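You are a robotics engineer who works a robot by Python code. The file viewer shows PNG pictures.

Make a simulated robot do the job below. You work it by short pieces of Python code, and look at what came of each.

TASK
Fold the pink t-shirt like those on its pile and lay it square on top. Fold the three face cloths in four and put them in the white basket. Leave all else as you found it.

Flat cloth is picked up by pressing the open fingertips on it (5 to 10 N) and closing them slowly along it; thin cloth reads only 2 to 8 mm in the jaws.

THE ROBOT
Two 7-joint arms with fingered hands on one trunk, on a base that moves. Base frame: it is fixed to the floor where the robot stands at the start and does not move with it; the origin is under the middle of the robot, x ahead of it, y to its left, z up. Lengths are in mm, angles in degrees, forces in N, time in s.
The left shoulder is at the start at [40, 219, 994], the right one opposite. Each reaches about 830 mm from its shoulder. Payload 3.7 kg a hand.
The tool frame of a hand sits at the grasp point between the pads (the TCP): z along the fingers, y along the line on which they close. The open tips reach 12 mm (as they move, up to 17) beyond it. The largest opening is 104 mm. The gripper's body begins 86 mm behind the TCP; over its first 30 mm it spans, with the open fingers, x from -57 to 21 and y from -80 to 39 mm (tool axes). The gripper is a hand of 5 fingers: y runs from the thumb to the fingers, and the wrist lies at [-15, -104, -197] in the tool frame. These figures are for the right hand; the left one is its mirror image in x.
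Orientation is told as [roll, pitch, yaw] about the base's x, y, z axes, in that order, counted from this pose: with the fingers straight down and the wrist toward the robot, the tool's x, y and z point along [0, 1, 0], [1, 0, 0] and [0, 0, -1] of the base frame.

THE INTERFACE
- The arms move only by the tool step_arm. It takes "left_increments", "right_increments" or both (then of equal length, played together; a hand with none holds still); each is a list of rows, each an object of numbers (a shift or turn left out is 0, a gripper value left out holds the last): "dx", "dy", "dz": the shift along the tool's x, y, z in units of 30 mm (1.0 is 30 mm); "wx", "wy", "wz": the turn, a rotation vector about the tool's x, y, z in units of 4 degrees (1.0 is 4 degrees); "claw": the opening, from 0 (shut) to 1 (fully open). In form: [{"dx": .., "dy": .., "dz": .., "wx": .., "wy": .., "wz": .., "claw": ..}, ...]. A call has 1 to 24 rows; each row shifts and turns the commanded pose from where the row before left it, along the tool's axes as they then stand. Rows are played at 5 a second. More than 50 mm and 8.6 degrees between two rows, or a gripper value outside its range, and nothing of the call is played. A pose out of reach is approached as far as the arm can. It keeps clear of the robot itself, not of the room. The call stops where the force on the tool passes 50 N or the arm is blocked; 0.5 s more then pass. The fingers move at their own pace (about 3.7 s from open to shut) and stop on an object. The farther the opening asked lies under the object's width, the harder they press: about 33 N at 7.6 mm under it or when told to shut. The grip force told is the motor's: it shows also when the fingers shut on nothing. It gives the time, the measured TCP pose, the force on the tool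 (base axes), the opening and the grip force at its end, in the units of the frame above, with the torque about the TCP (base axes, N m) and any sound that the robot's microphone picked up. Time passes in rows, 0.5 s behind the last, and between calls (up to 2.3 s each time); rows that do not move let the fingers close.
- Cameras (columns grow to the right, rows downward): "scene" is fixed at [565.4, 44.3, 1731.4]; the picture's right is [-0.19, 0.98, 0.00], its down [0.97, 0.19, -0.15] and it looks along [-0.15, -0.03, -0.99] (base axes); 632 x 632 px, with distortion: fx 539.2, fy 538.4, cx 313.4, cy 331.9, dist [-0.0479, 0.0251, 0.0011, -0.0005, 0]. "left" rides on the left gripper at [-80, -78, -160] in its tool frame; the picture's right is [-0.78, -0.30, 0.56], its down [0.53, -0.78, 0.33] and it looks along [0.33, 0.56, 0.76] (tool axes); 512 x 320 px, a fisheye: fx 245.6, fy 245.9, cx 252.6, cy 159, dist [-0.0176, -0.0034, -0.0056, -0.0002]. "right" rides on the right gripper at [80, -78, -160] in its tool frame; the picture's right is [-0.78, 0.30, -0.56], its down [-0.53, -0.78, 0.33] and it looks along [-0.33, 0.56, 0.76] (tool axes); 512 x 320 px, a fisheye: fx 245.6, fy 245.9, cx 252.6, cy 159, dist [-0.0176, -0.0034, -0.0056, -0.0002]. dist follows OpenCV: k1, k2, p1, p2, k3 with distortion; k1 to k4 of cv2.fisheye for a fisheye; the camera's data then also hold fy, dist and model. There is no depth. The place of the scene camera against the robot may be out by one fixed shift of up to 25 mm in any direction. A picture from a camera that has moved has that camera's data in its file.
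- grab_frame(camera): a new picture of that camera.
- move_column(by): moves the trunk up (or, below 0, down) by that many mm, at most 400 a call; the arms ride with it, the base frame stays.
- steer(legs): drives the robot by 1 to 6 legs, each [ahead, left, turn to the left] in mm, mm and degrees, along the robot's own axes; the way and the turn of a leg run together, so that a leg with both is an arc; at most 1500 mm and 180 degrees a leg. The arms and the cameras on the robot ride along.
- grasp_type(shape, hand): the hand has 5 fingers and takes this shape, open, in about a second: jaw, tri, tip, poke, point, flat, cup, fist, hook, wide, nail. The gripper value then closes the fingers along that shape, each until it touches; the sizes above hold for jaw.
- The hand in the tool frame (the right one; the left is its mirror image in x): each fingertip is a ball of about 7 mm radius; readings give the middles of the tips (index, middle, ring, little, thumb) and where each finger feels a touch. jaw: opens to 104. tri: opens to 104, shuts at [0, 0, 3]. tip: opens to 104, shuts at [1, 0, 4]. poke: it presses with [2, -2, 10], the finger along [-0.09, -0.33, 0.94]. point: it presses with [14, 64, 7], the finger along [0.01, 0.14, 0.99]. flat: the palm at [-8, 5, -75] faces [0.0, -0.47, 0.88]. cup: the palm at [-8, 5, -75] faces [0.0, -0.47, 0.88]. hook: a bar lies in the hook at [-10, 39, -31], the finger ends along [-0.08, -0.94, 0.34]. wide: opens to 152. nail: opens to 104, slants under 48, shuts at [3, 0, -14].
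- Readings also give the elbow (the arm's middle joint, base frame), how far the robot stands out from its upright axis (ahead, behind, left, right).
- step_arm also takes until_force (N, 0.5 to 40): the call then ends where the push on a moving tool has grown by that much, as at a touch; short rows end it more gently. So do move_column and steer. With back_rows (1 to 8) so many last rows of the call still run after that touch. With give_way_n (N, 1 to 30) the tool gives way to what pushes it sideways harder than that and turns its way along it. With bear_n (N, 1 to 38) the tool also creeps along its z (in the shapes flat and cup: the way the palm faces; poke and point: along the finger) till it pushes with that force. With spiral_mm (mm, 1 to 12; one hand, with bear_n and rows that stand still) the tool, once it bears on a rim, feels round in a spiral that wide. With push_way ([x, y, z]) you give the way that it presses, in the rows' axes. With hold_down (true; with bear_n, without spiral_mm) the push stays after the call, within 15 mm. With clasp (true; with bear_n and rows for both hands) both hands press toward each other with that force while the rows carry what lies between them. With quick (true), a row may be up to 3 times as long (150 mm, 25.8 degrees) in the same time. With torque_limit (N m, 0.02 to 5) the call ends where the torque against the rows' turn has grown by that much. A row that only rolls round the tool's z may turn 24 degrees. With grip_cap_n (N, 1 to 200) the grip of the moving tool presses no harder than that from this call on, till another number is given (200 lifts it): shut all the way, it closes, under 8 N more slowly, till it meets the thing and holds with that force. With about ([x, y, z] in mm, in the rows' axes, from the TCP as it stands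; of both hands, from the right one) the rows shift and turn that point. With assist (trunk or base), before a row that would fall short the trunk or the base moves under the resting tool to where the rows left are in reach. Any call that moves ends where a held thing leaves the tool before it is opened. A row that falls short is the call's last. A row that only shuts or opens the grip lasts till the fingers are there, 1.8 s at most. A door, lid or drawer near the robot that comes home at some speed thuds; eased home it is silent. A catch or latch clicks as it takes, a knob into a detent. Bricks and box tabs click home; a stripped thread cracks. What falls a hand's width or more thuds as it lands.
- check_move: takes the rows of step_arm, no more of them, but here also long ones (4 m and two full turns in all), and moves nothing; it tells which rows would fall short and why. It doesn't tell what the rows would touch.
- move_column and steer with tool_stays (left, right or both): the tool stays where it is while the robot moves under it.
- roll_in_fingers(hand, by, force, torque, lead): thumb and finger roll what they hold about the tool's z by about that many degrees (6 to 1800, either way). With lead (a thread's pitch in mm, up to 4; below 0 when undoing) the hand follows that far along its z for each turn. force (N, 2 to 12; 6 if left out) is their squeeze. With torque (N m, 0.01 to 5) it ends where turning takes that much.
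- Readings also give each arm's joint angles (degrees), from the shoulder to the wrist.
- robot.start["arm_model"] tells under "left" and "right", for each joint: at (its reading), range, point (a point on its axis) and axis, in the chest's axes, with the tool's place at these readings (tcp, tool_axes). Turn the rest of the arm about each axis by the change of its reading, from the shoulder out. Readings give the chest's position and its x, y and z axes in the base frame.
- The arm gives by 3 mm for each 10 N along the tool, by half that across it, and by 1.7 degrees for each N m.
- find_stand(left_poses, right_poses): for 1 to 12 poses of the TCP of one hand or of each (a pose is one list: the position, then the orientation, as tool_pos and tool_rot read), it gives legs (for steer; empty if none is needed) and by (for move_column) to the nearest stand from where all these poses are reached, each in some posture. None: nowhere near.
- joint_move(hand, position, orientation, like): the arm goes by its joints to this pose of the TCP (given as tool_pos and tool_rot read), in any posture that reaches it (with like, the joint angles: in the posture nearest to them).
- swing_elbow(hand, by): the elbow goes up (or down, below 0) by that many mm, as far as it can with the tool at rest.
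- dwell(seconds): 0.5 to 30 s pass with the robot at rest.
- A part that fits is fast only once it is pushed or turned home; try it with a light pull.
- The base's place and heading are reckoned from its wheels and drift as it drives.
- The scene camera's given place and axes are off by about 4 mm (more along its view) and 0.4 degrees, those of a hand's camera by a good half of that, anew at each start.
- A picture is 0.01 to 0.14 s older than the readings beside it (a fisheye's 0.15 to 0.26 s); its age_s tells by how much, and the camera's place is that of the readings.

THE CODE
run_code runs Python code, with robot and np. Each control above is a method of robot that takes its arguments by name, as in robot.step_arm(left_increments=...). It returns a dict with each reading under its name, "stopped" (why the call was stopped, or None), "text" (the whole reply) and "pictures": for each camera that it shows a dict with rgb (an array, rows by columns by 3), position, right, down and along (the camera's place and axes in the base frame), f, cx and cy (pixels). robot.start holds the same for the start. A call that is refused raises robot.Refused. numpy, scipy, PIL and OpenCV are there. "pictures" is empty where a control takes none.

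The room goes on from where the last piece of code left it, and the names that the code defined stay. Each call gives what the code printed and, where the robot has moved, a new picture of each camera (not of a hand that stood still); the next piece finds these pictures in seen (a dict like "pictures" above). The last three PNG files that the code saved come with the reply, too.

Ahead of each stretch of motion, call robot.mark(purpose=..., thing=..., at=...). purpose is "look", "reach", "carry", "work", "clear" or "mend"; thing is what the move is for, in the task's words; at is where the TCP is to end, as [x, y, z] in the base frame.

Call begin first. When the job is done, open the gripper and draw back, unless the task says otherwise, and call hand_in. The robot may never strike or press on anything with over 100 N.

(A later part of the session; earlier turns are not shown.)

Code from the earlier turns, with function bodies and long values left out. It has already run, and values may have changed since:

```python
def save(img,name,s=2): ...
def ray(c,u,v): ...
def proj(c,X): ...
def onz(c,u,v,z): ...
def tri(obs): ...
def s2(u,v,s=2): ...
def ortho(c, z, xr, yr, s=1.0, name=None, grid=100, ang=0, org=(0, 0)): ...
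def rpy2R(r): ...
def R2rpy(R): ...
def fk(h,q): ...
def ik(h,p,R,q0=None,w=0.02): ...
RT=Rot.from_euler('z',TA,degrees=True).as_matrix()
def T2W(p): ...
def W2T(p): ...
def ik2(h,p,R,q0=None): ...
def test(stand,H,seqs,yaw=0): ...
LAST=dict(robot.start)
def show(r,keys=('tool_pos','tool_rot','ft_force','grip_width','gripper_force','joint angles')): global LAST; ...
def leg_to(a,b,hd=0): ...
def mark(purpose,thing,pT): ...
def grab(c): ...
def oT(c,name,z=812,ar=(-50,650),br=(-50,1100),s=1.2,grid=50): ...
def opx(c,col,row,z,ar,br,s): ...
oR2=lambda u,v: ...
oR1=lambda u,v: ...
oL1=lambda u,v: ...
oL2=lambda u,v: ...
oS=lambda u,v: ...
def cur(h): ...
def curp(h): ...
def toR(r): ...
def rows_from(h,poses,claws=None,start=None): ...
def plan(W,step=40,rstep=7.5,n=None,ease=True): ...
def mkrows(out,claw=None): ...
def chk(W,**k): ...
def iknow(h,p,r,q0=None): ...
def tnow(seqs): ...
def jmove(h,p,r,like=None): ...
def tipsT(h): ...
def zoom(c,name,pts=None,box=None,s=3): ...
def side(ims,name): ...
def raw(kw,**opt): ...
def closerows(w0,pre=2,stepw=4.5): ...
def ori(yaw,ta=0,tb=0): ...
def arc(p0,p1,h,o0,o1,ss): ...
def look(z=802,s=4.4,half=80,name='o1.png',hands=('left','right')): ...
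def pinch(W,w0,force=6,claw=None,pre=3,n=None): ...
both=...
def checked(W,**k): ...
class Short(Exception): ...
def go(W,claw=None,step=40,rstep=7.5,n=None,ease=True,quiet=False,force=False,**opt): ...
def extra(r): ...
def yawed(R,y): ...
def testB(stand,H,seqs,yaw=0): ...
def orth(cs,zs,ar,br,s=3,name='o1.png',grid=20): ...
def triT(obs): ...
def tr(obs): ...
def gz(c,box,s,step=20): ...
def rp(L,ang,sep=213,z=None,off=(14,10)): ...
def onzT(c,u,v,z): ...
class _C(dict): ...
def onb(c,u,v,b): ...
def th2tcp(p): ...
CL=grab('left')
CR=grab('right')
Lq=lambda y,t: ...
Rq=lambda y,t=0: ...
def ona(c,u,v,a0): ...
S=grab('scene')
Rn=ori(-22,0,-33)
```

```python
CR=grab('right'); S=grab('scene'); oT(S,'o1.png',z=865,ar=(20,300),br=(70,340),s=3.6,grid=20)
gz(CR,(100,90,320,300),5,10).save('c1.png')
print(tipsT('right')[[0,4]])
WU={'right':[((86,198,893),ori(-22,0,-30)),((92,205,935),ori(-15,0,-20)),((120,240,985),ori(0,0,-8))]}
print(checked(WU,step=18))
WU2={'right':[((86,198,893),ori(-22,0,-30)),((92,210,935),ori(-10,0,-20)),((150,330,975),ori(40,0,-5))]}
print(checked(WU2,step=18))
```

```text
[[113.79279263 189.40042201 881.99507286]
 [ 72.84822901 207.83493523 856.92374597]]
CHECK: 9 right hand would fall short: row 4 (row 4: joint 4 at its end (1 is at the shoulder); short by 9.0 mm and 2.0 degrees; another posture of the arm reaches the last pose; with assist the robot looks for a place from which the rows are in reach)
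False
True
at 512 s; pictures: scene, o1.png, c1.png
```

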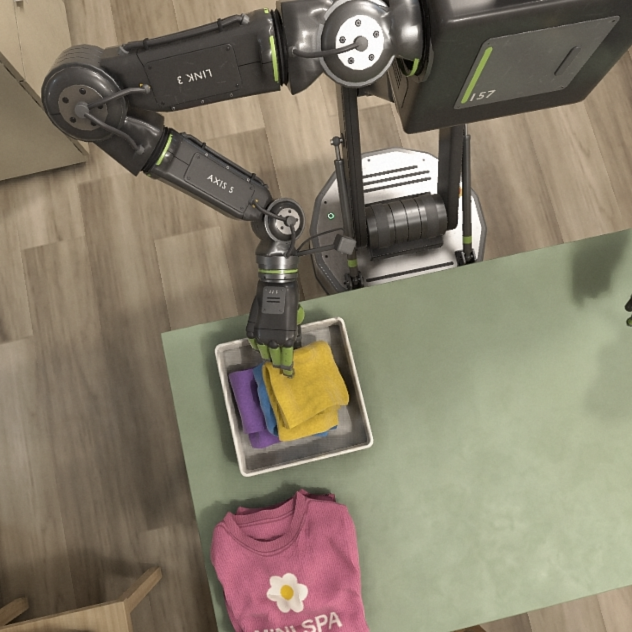

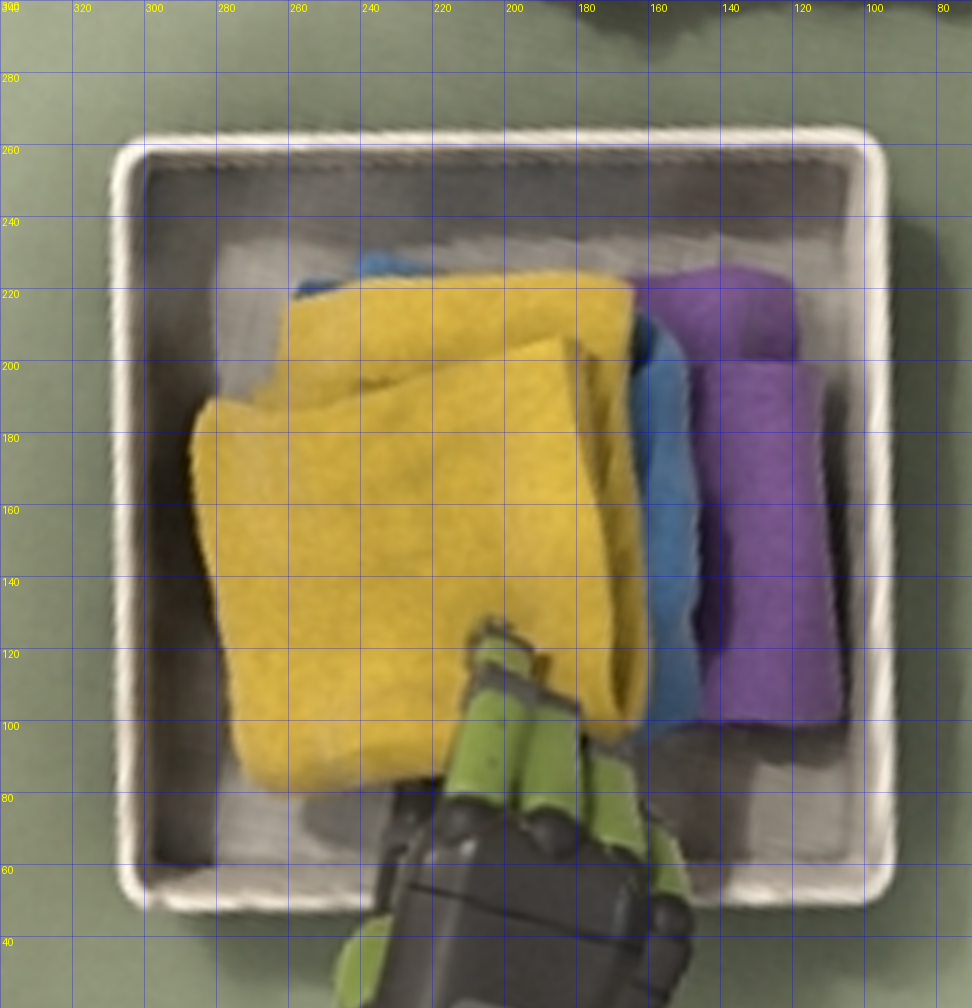

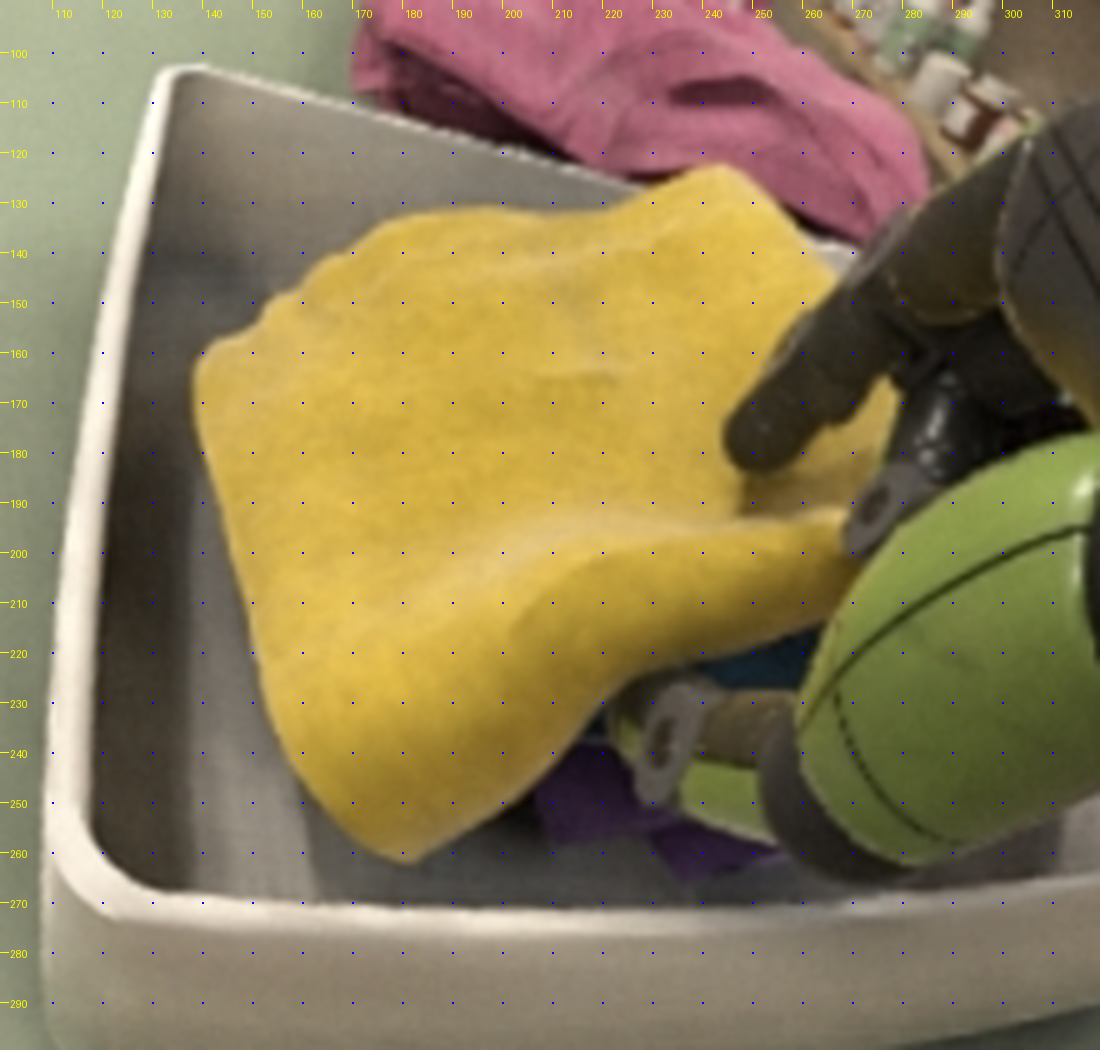

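```python
WU3={'right':[((83,200,884),ori(-22,0,-30)),((84,205,912),ori(-15,0,-22)),((110,250,960),ori(0,0,-8)),((150,360,990),ori(10,0,0))]}
if checked(WU3,step=20):
    mark('clear','yellow face cloth',(150,360,990))
    go(WU3,claw=60,step=20)
    both('c1.png'); S=grab('scene'); oT(S,'o1.png',z=865,ar=(20,300),br=(70,340),s=3.6,grid=20)
```

```text
t 515.5 stopped: None
  left T [149.8 760.1 889.7] [ -0.2 -40.4 -42.7] F [ 0.3 -0.3 -0.4] w 27.9 g 0.1 q [  1.  73. -34. 123.  70.   4. -13.]
  right T [150.3 360.1 989.4] [ 0.  -0.2  9.9] F [ 0.  -0.2  0.2] w 59.5 g 0.0 q [ 66.  63. -58. 132.  59. -83.  53.]
  base T [-271.1  573.2] -0.9 H 1166.4
at 515 s; pictures: scene, right, c1.png, o1.png
```

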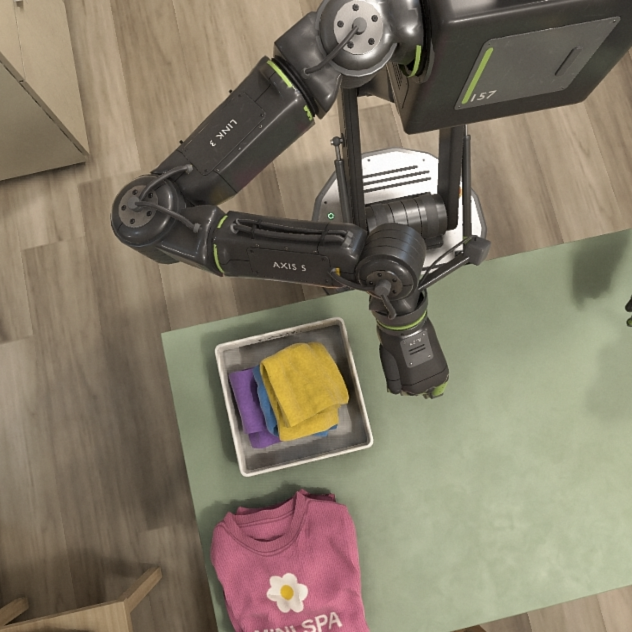

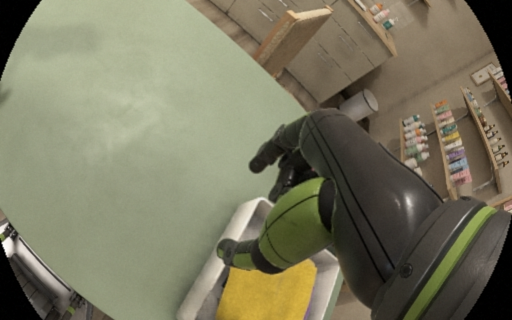

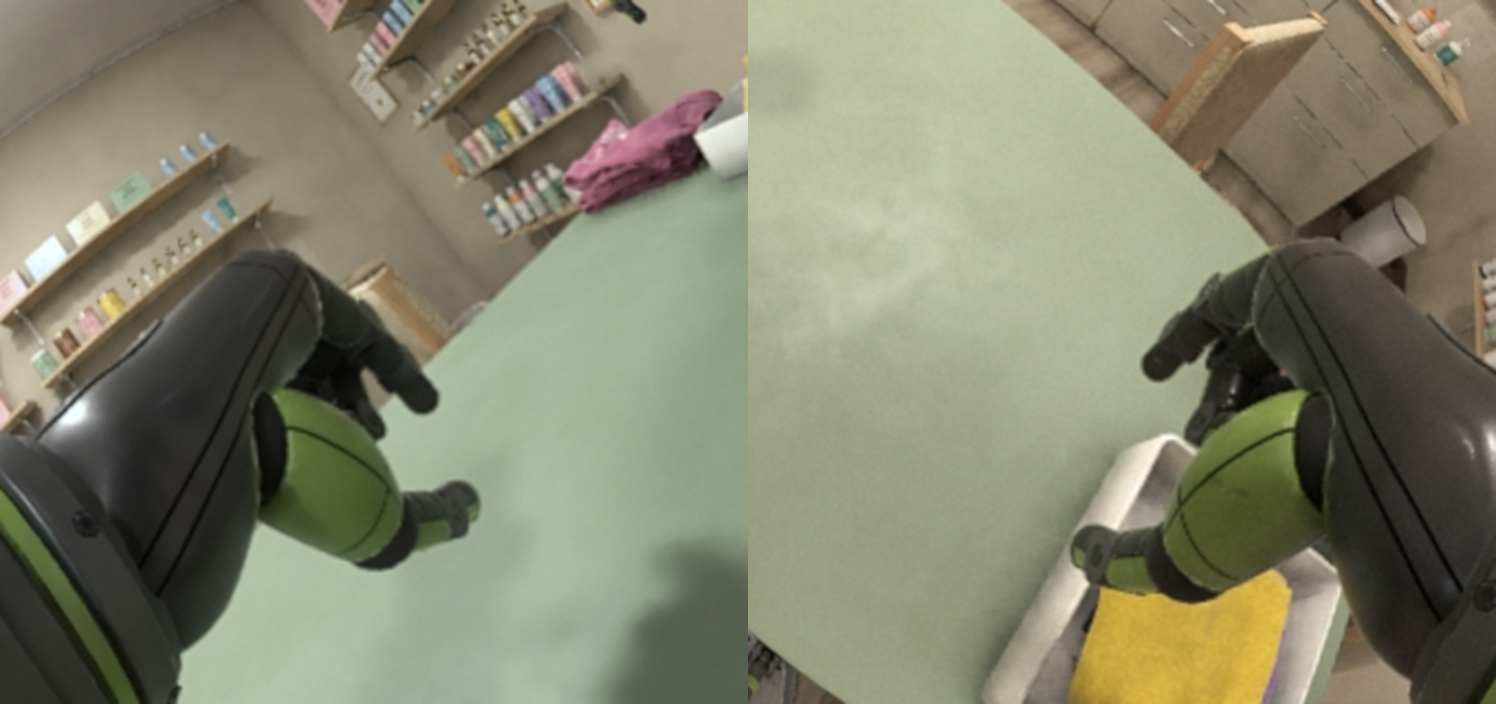

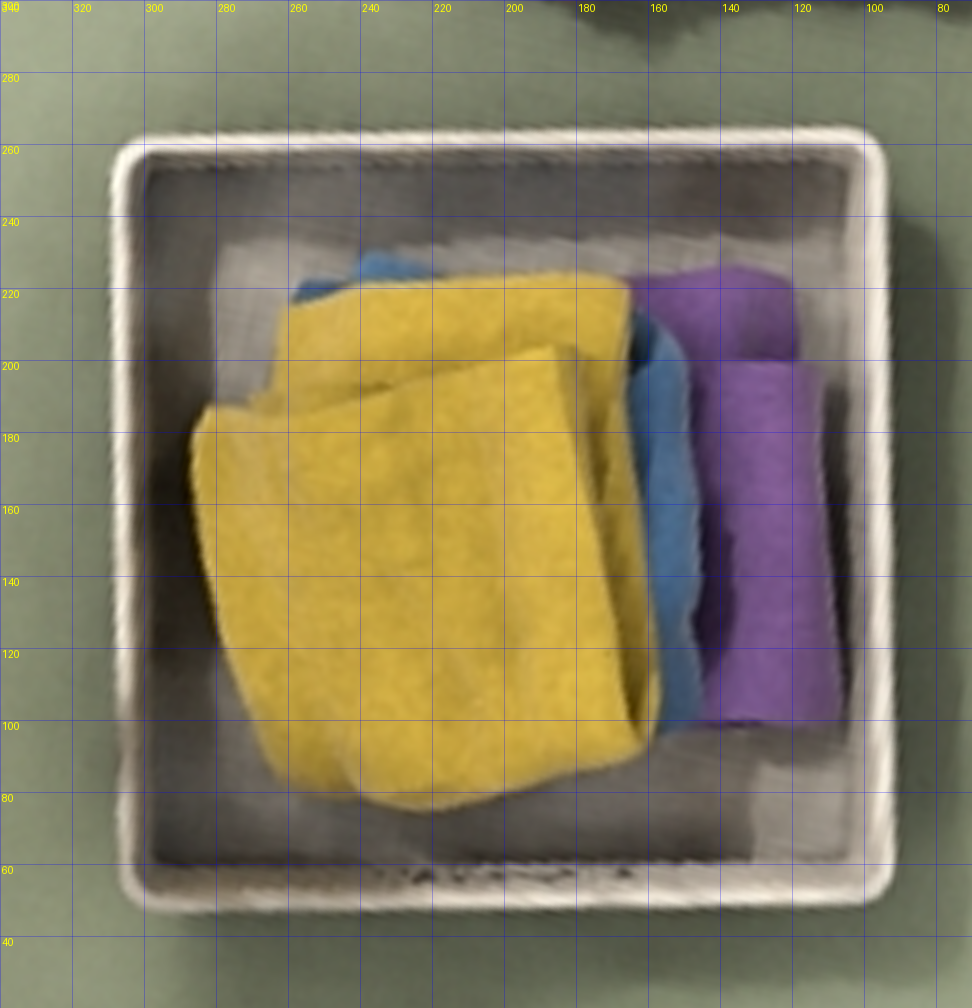

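```python
acc=[];accS=[]
for i in range(6):
    CL=grab('left'); acc.append(CL['rgb'].astype(float))
CLa=dict(CL); CLa['rgb']=np.mean(acc,0).round().astype(np.uint8)
gz(CLa,(370,0,475,90),11,10).save('c1.png')
gz(CLa,(300,25,400,110),11,10).save('c2.png')
S=grab('scene'); zoom(S,'c3.png',None,(180,300,420,632),3.5)
```

```text
at 515 s; pictures: c1.png, c2.png, c3.png
```

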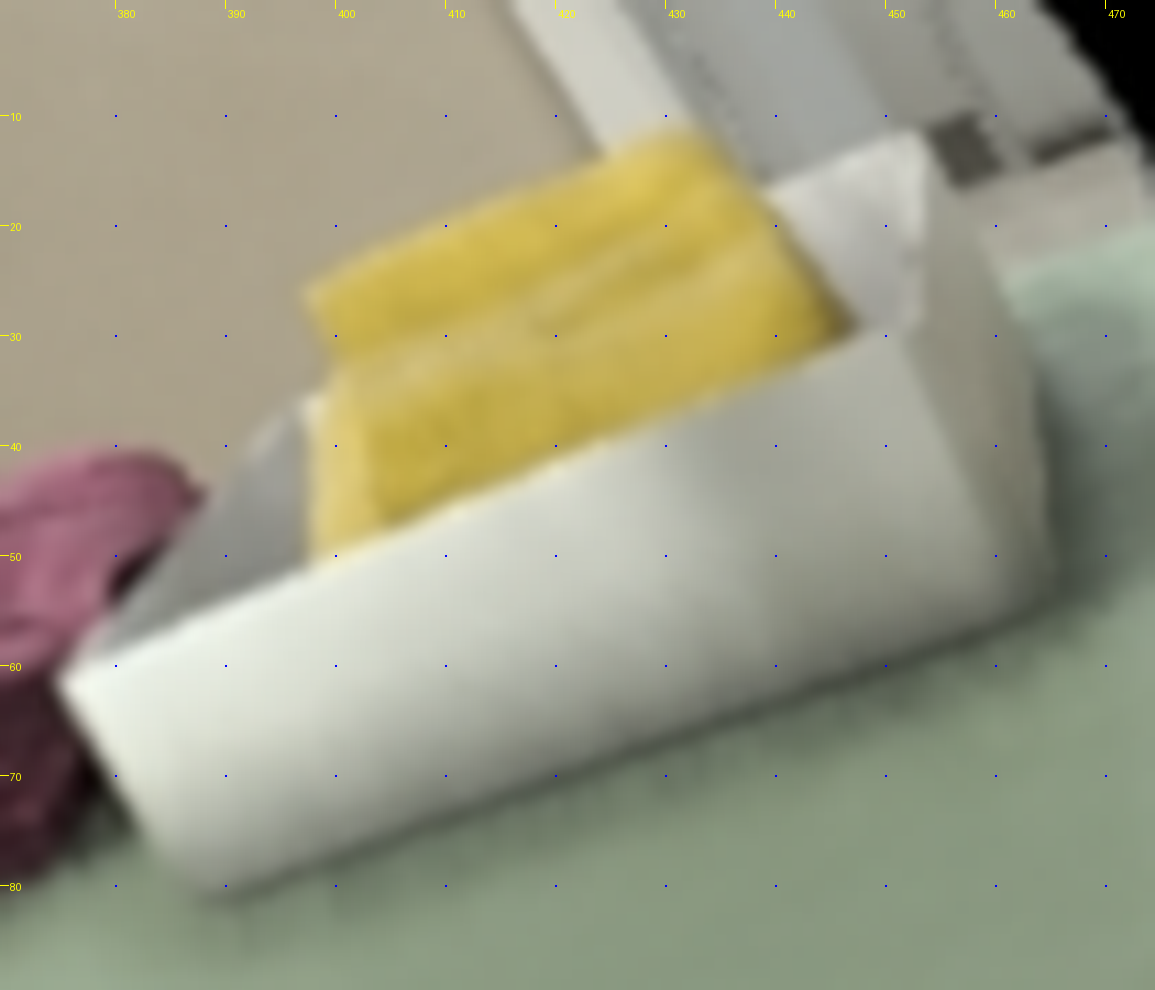

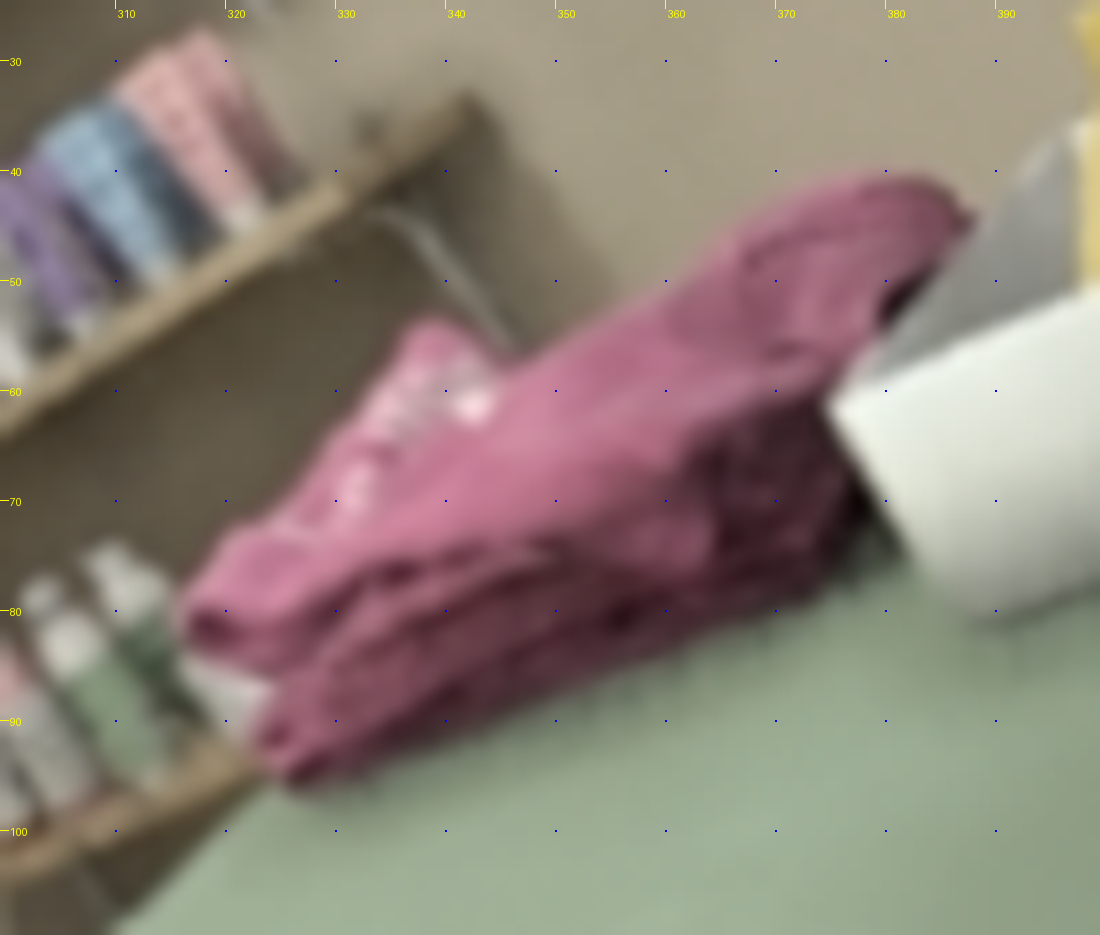

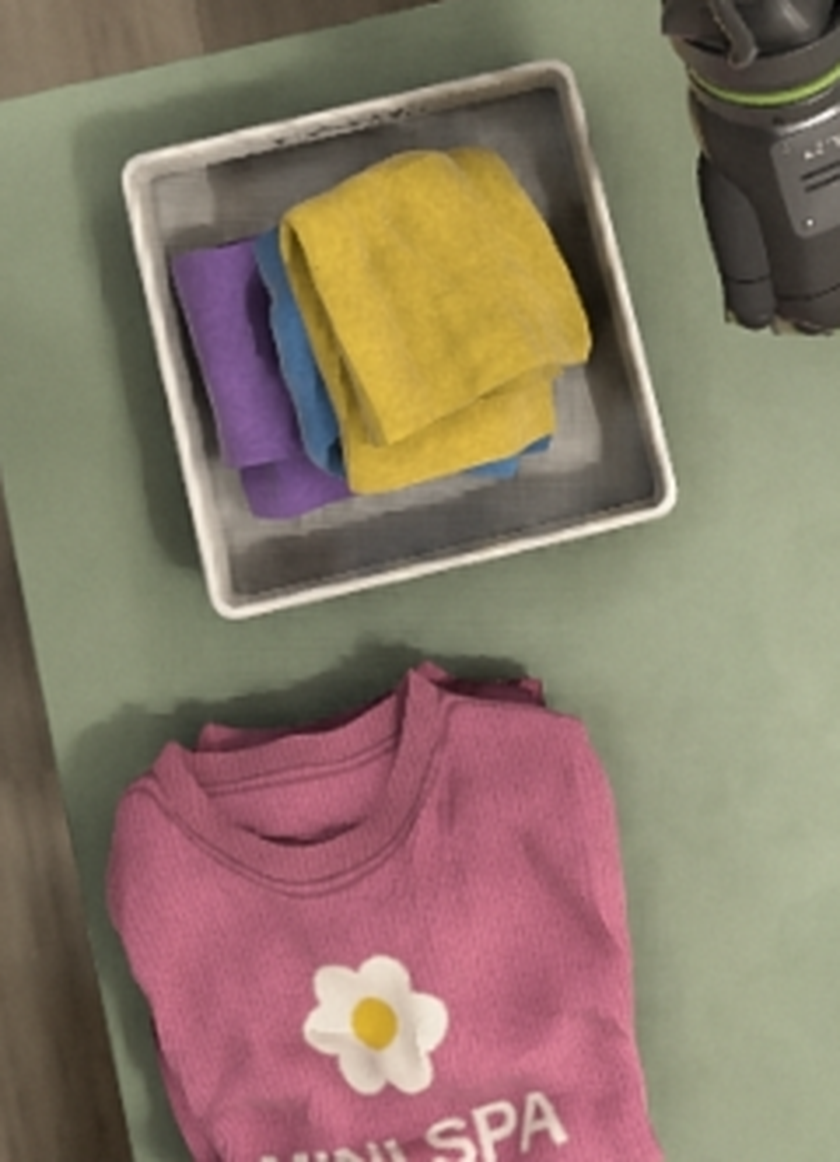

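```python
def atb(c,l,b):
    o=W2T(c['position']); d=ray(c,*l); d=RT.T@np.array(d[1] if isinstance(d,tuple) else d,float); return (o+d*(b-o[1])/d[1]).round(0)
for nme,l,b in [('top far right',(397,26),186),('top near right',(432,11),168),('mid ridge',(418,27),215),('rim left mid',(420,42),307)]: print(nme,atb(CL,l,b))
gz(CR,(190,230,340,320),8,10).save('c1.png')
gz(S,(235,325,365,460),8,10).save('c2.png')
```

```text
top far right [209. 186. 889.]
top near right [100. 168. 884.]
mid ridge [148. 215. 869.]
rim left mid [135. 307. 854.]
at 515 s; pictures: c1.png, c2.png
```

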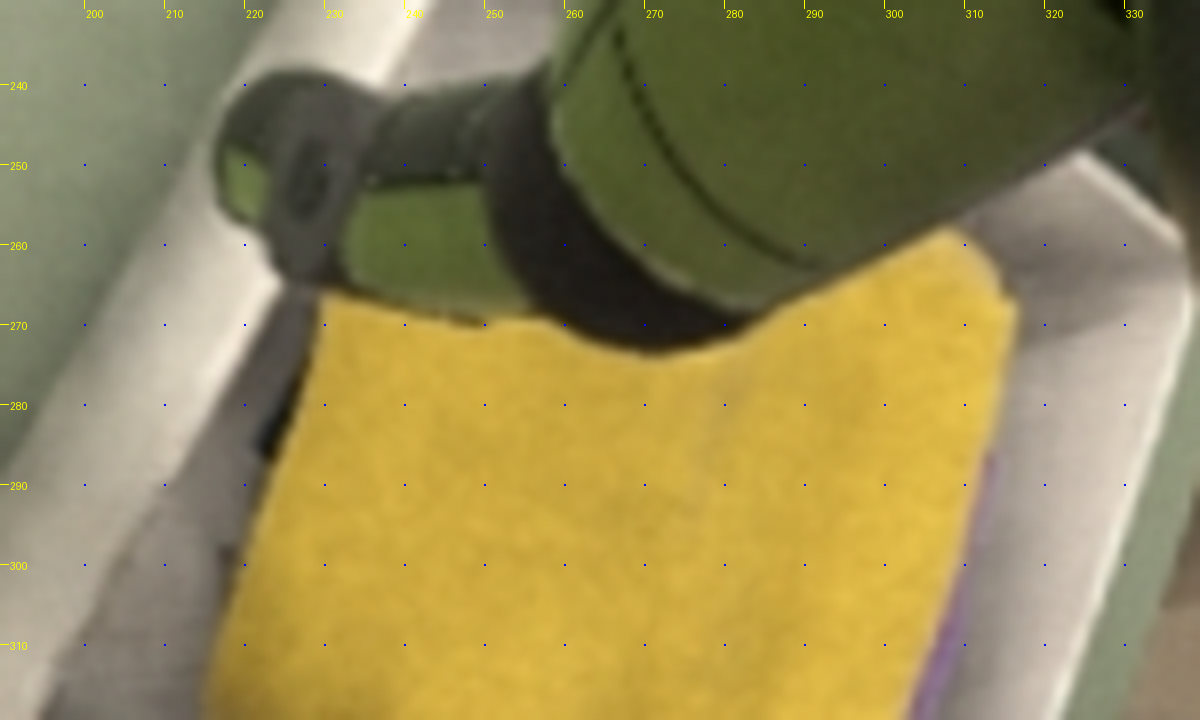

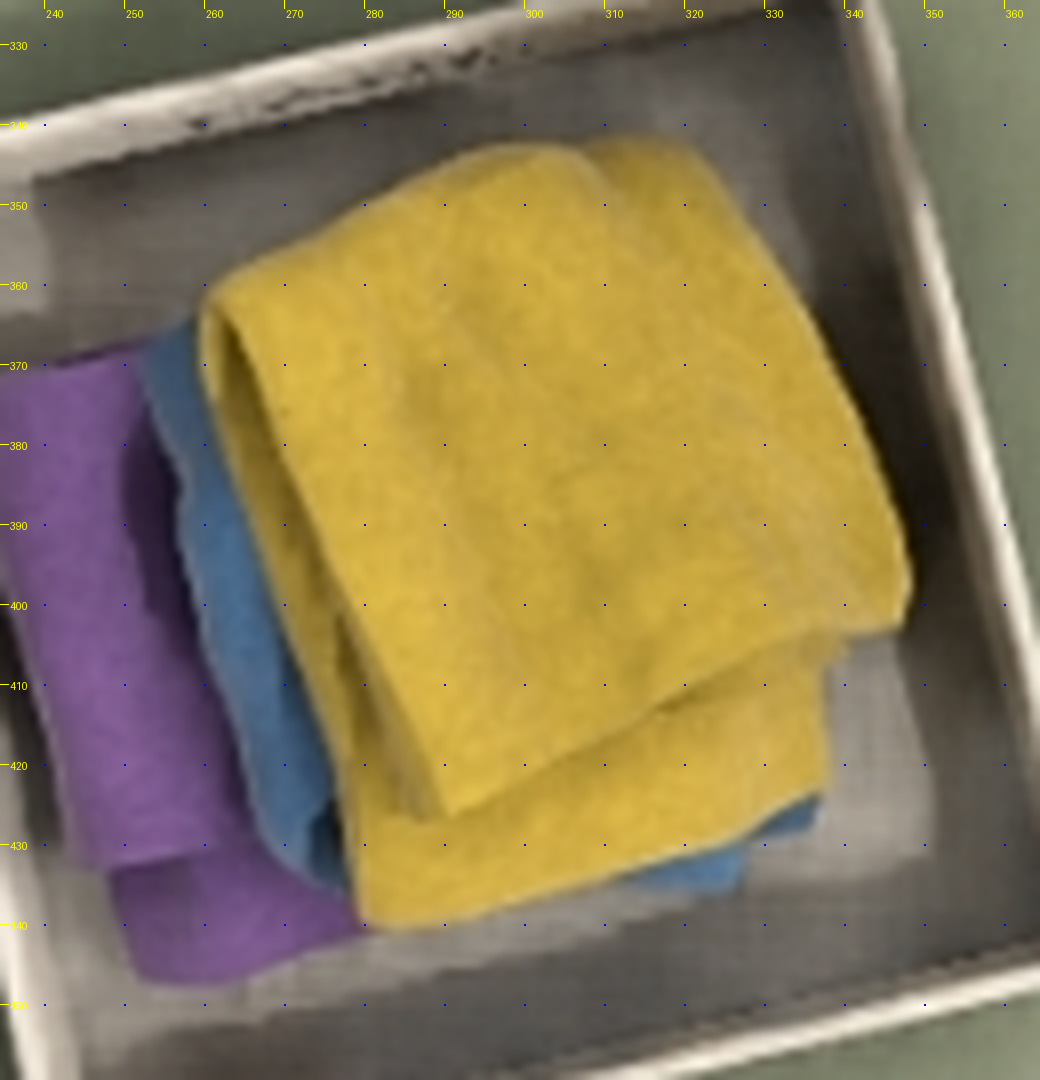

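```python
WF={'left':[((120,775,985),Lq(-40,30))],'right':[((130,410,1010),ori(12,0,0))]}
if checked(WF,step=25):
    mark('clear','yellow face cloth',(130,410,1010))
    go(WF,claw=104,n=10)
    robot.dwell(seconds=1.5)
    S=grab('scene'); oT(S,'o1.png',z=850,ar=(-20,600),br=(-20,820),s=1.5)
```

```text
t 517.7 stopped: None
  left T [119.7 775.  984.8] [  0.4 -29.8 -40.4] F [ 0.3 -0.3 -0.3] w 93.6 g 0.0 q [-20.  71.  14. 140.  67. -32.   6.]
  right T [ 129.6  409.9 1010. ] [-0.2 -0.1 12.2] F [ 0.5 -0.2  0.1] w 94.8 g 0.0 q [ 72.  54. -59. 136.  60. -92.  60.]
  base T [-271.1  573.1] -0.9 H 1165.7
at 520 s; pictures: scene, right, left, o1.png
```

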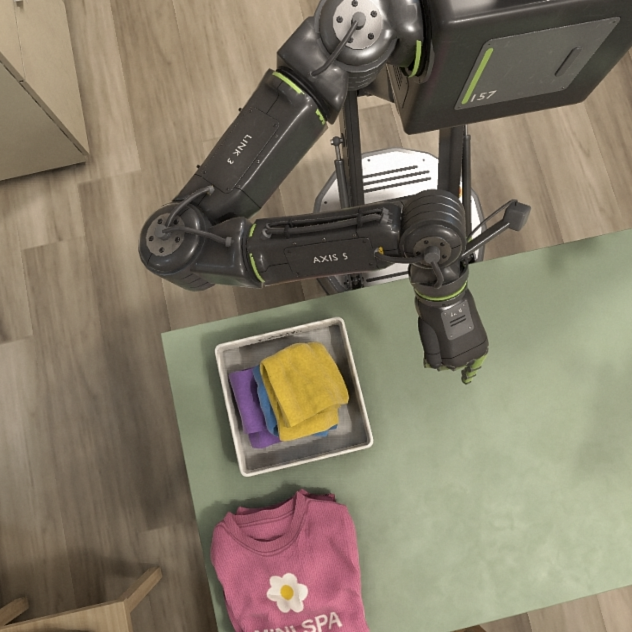

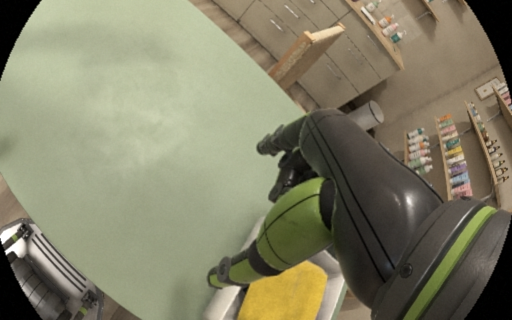

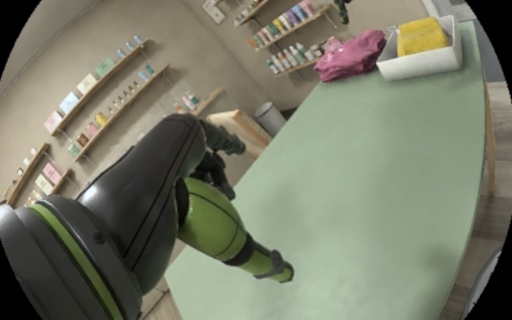

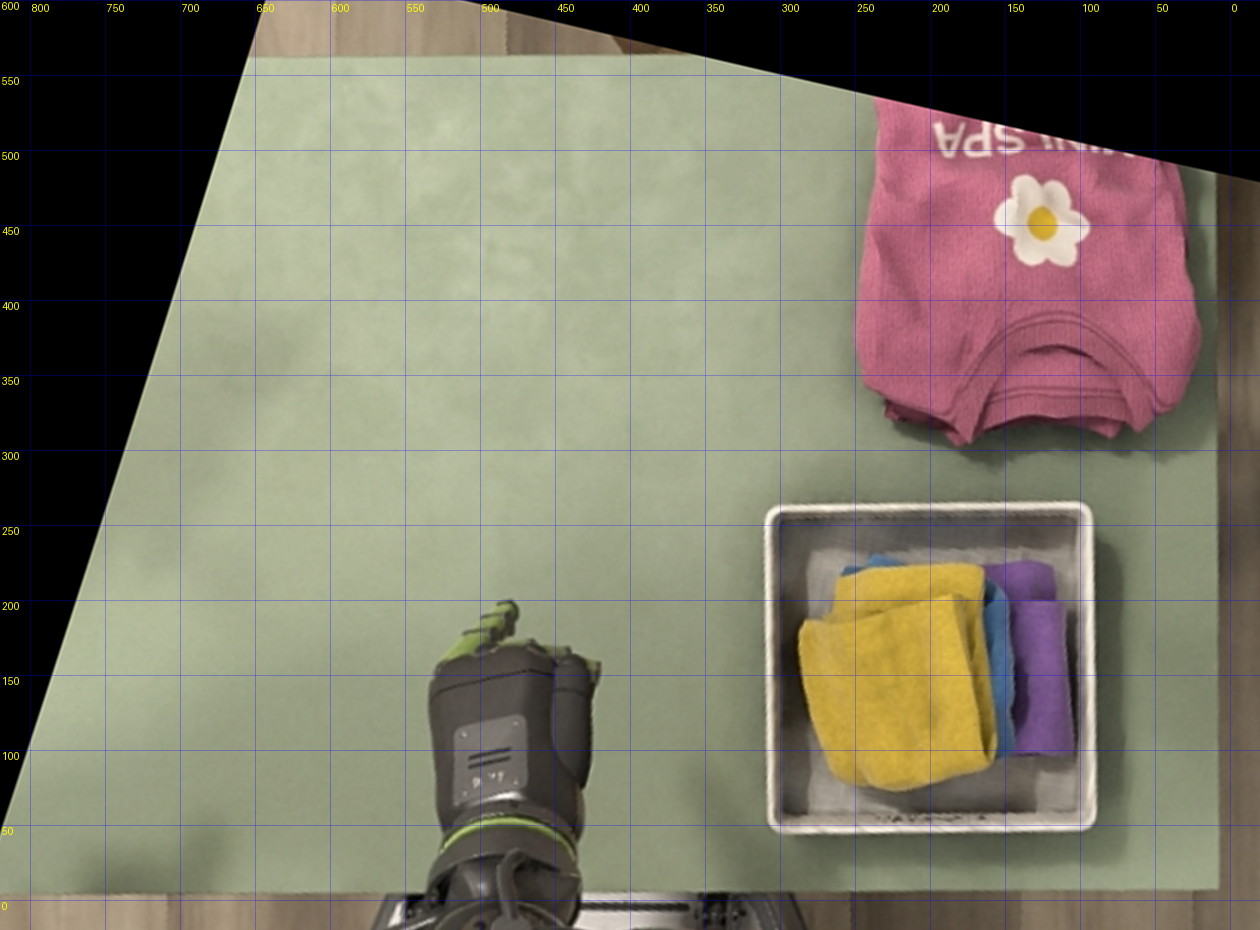

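Request:
hand_in()

```text
Handed in.
```

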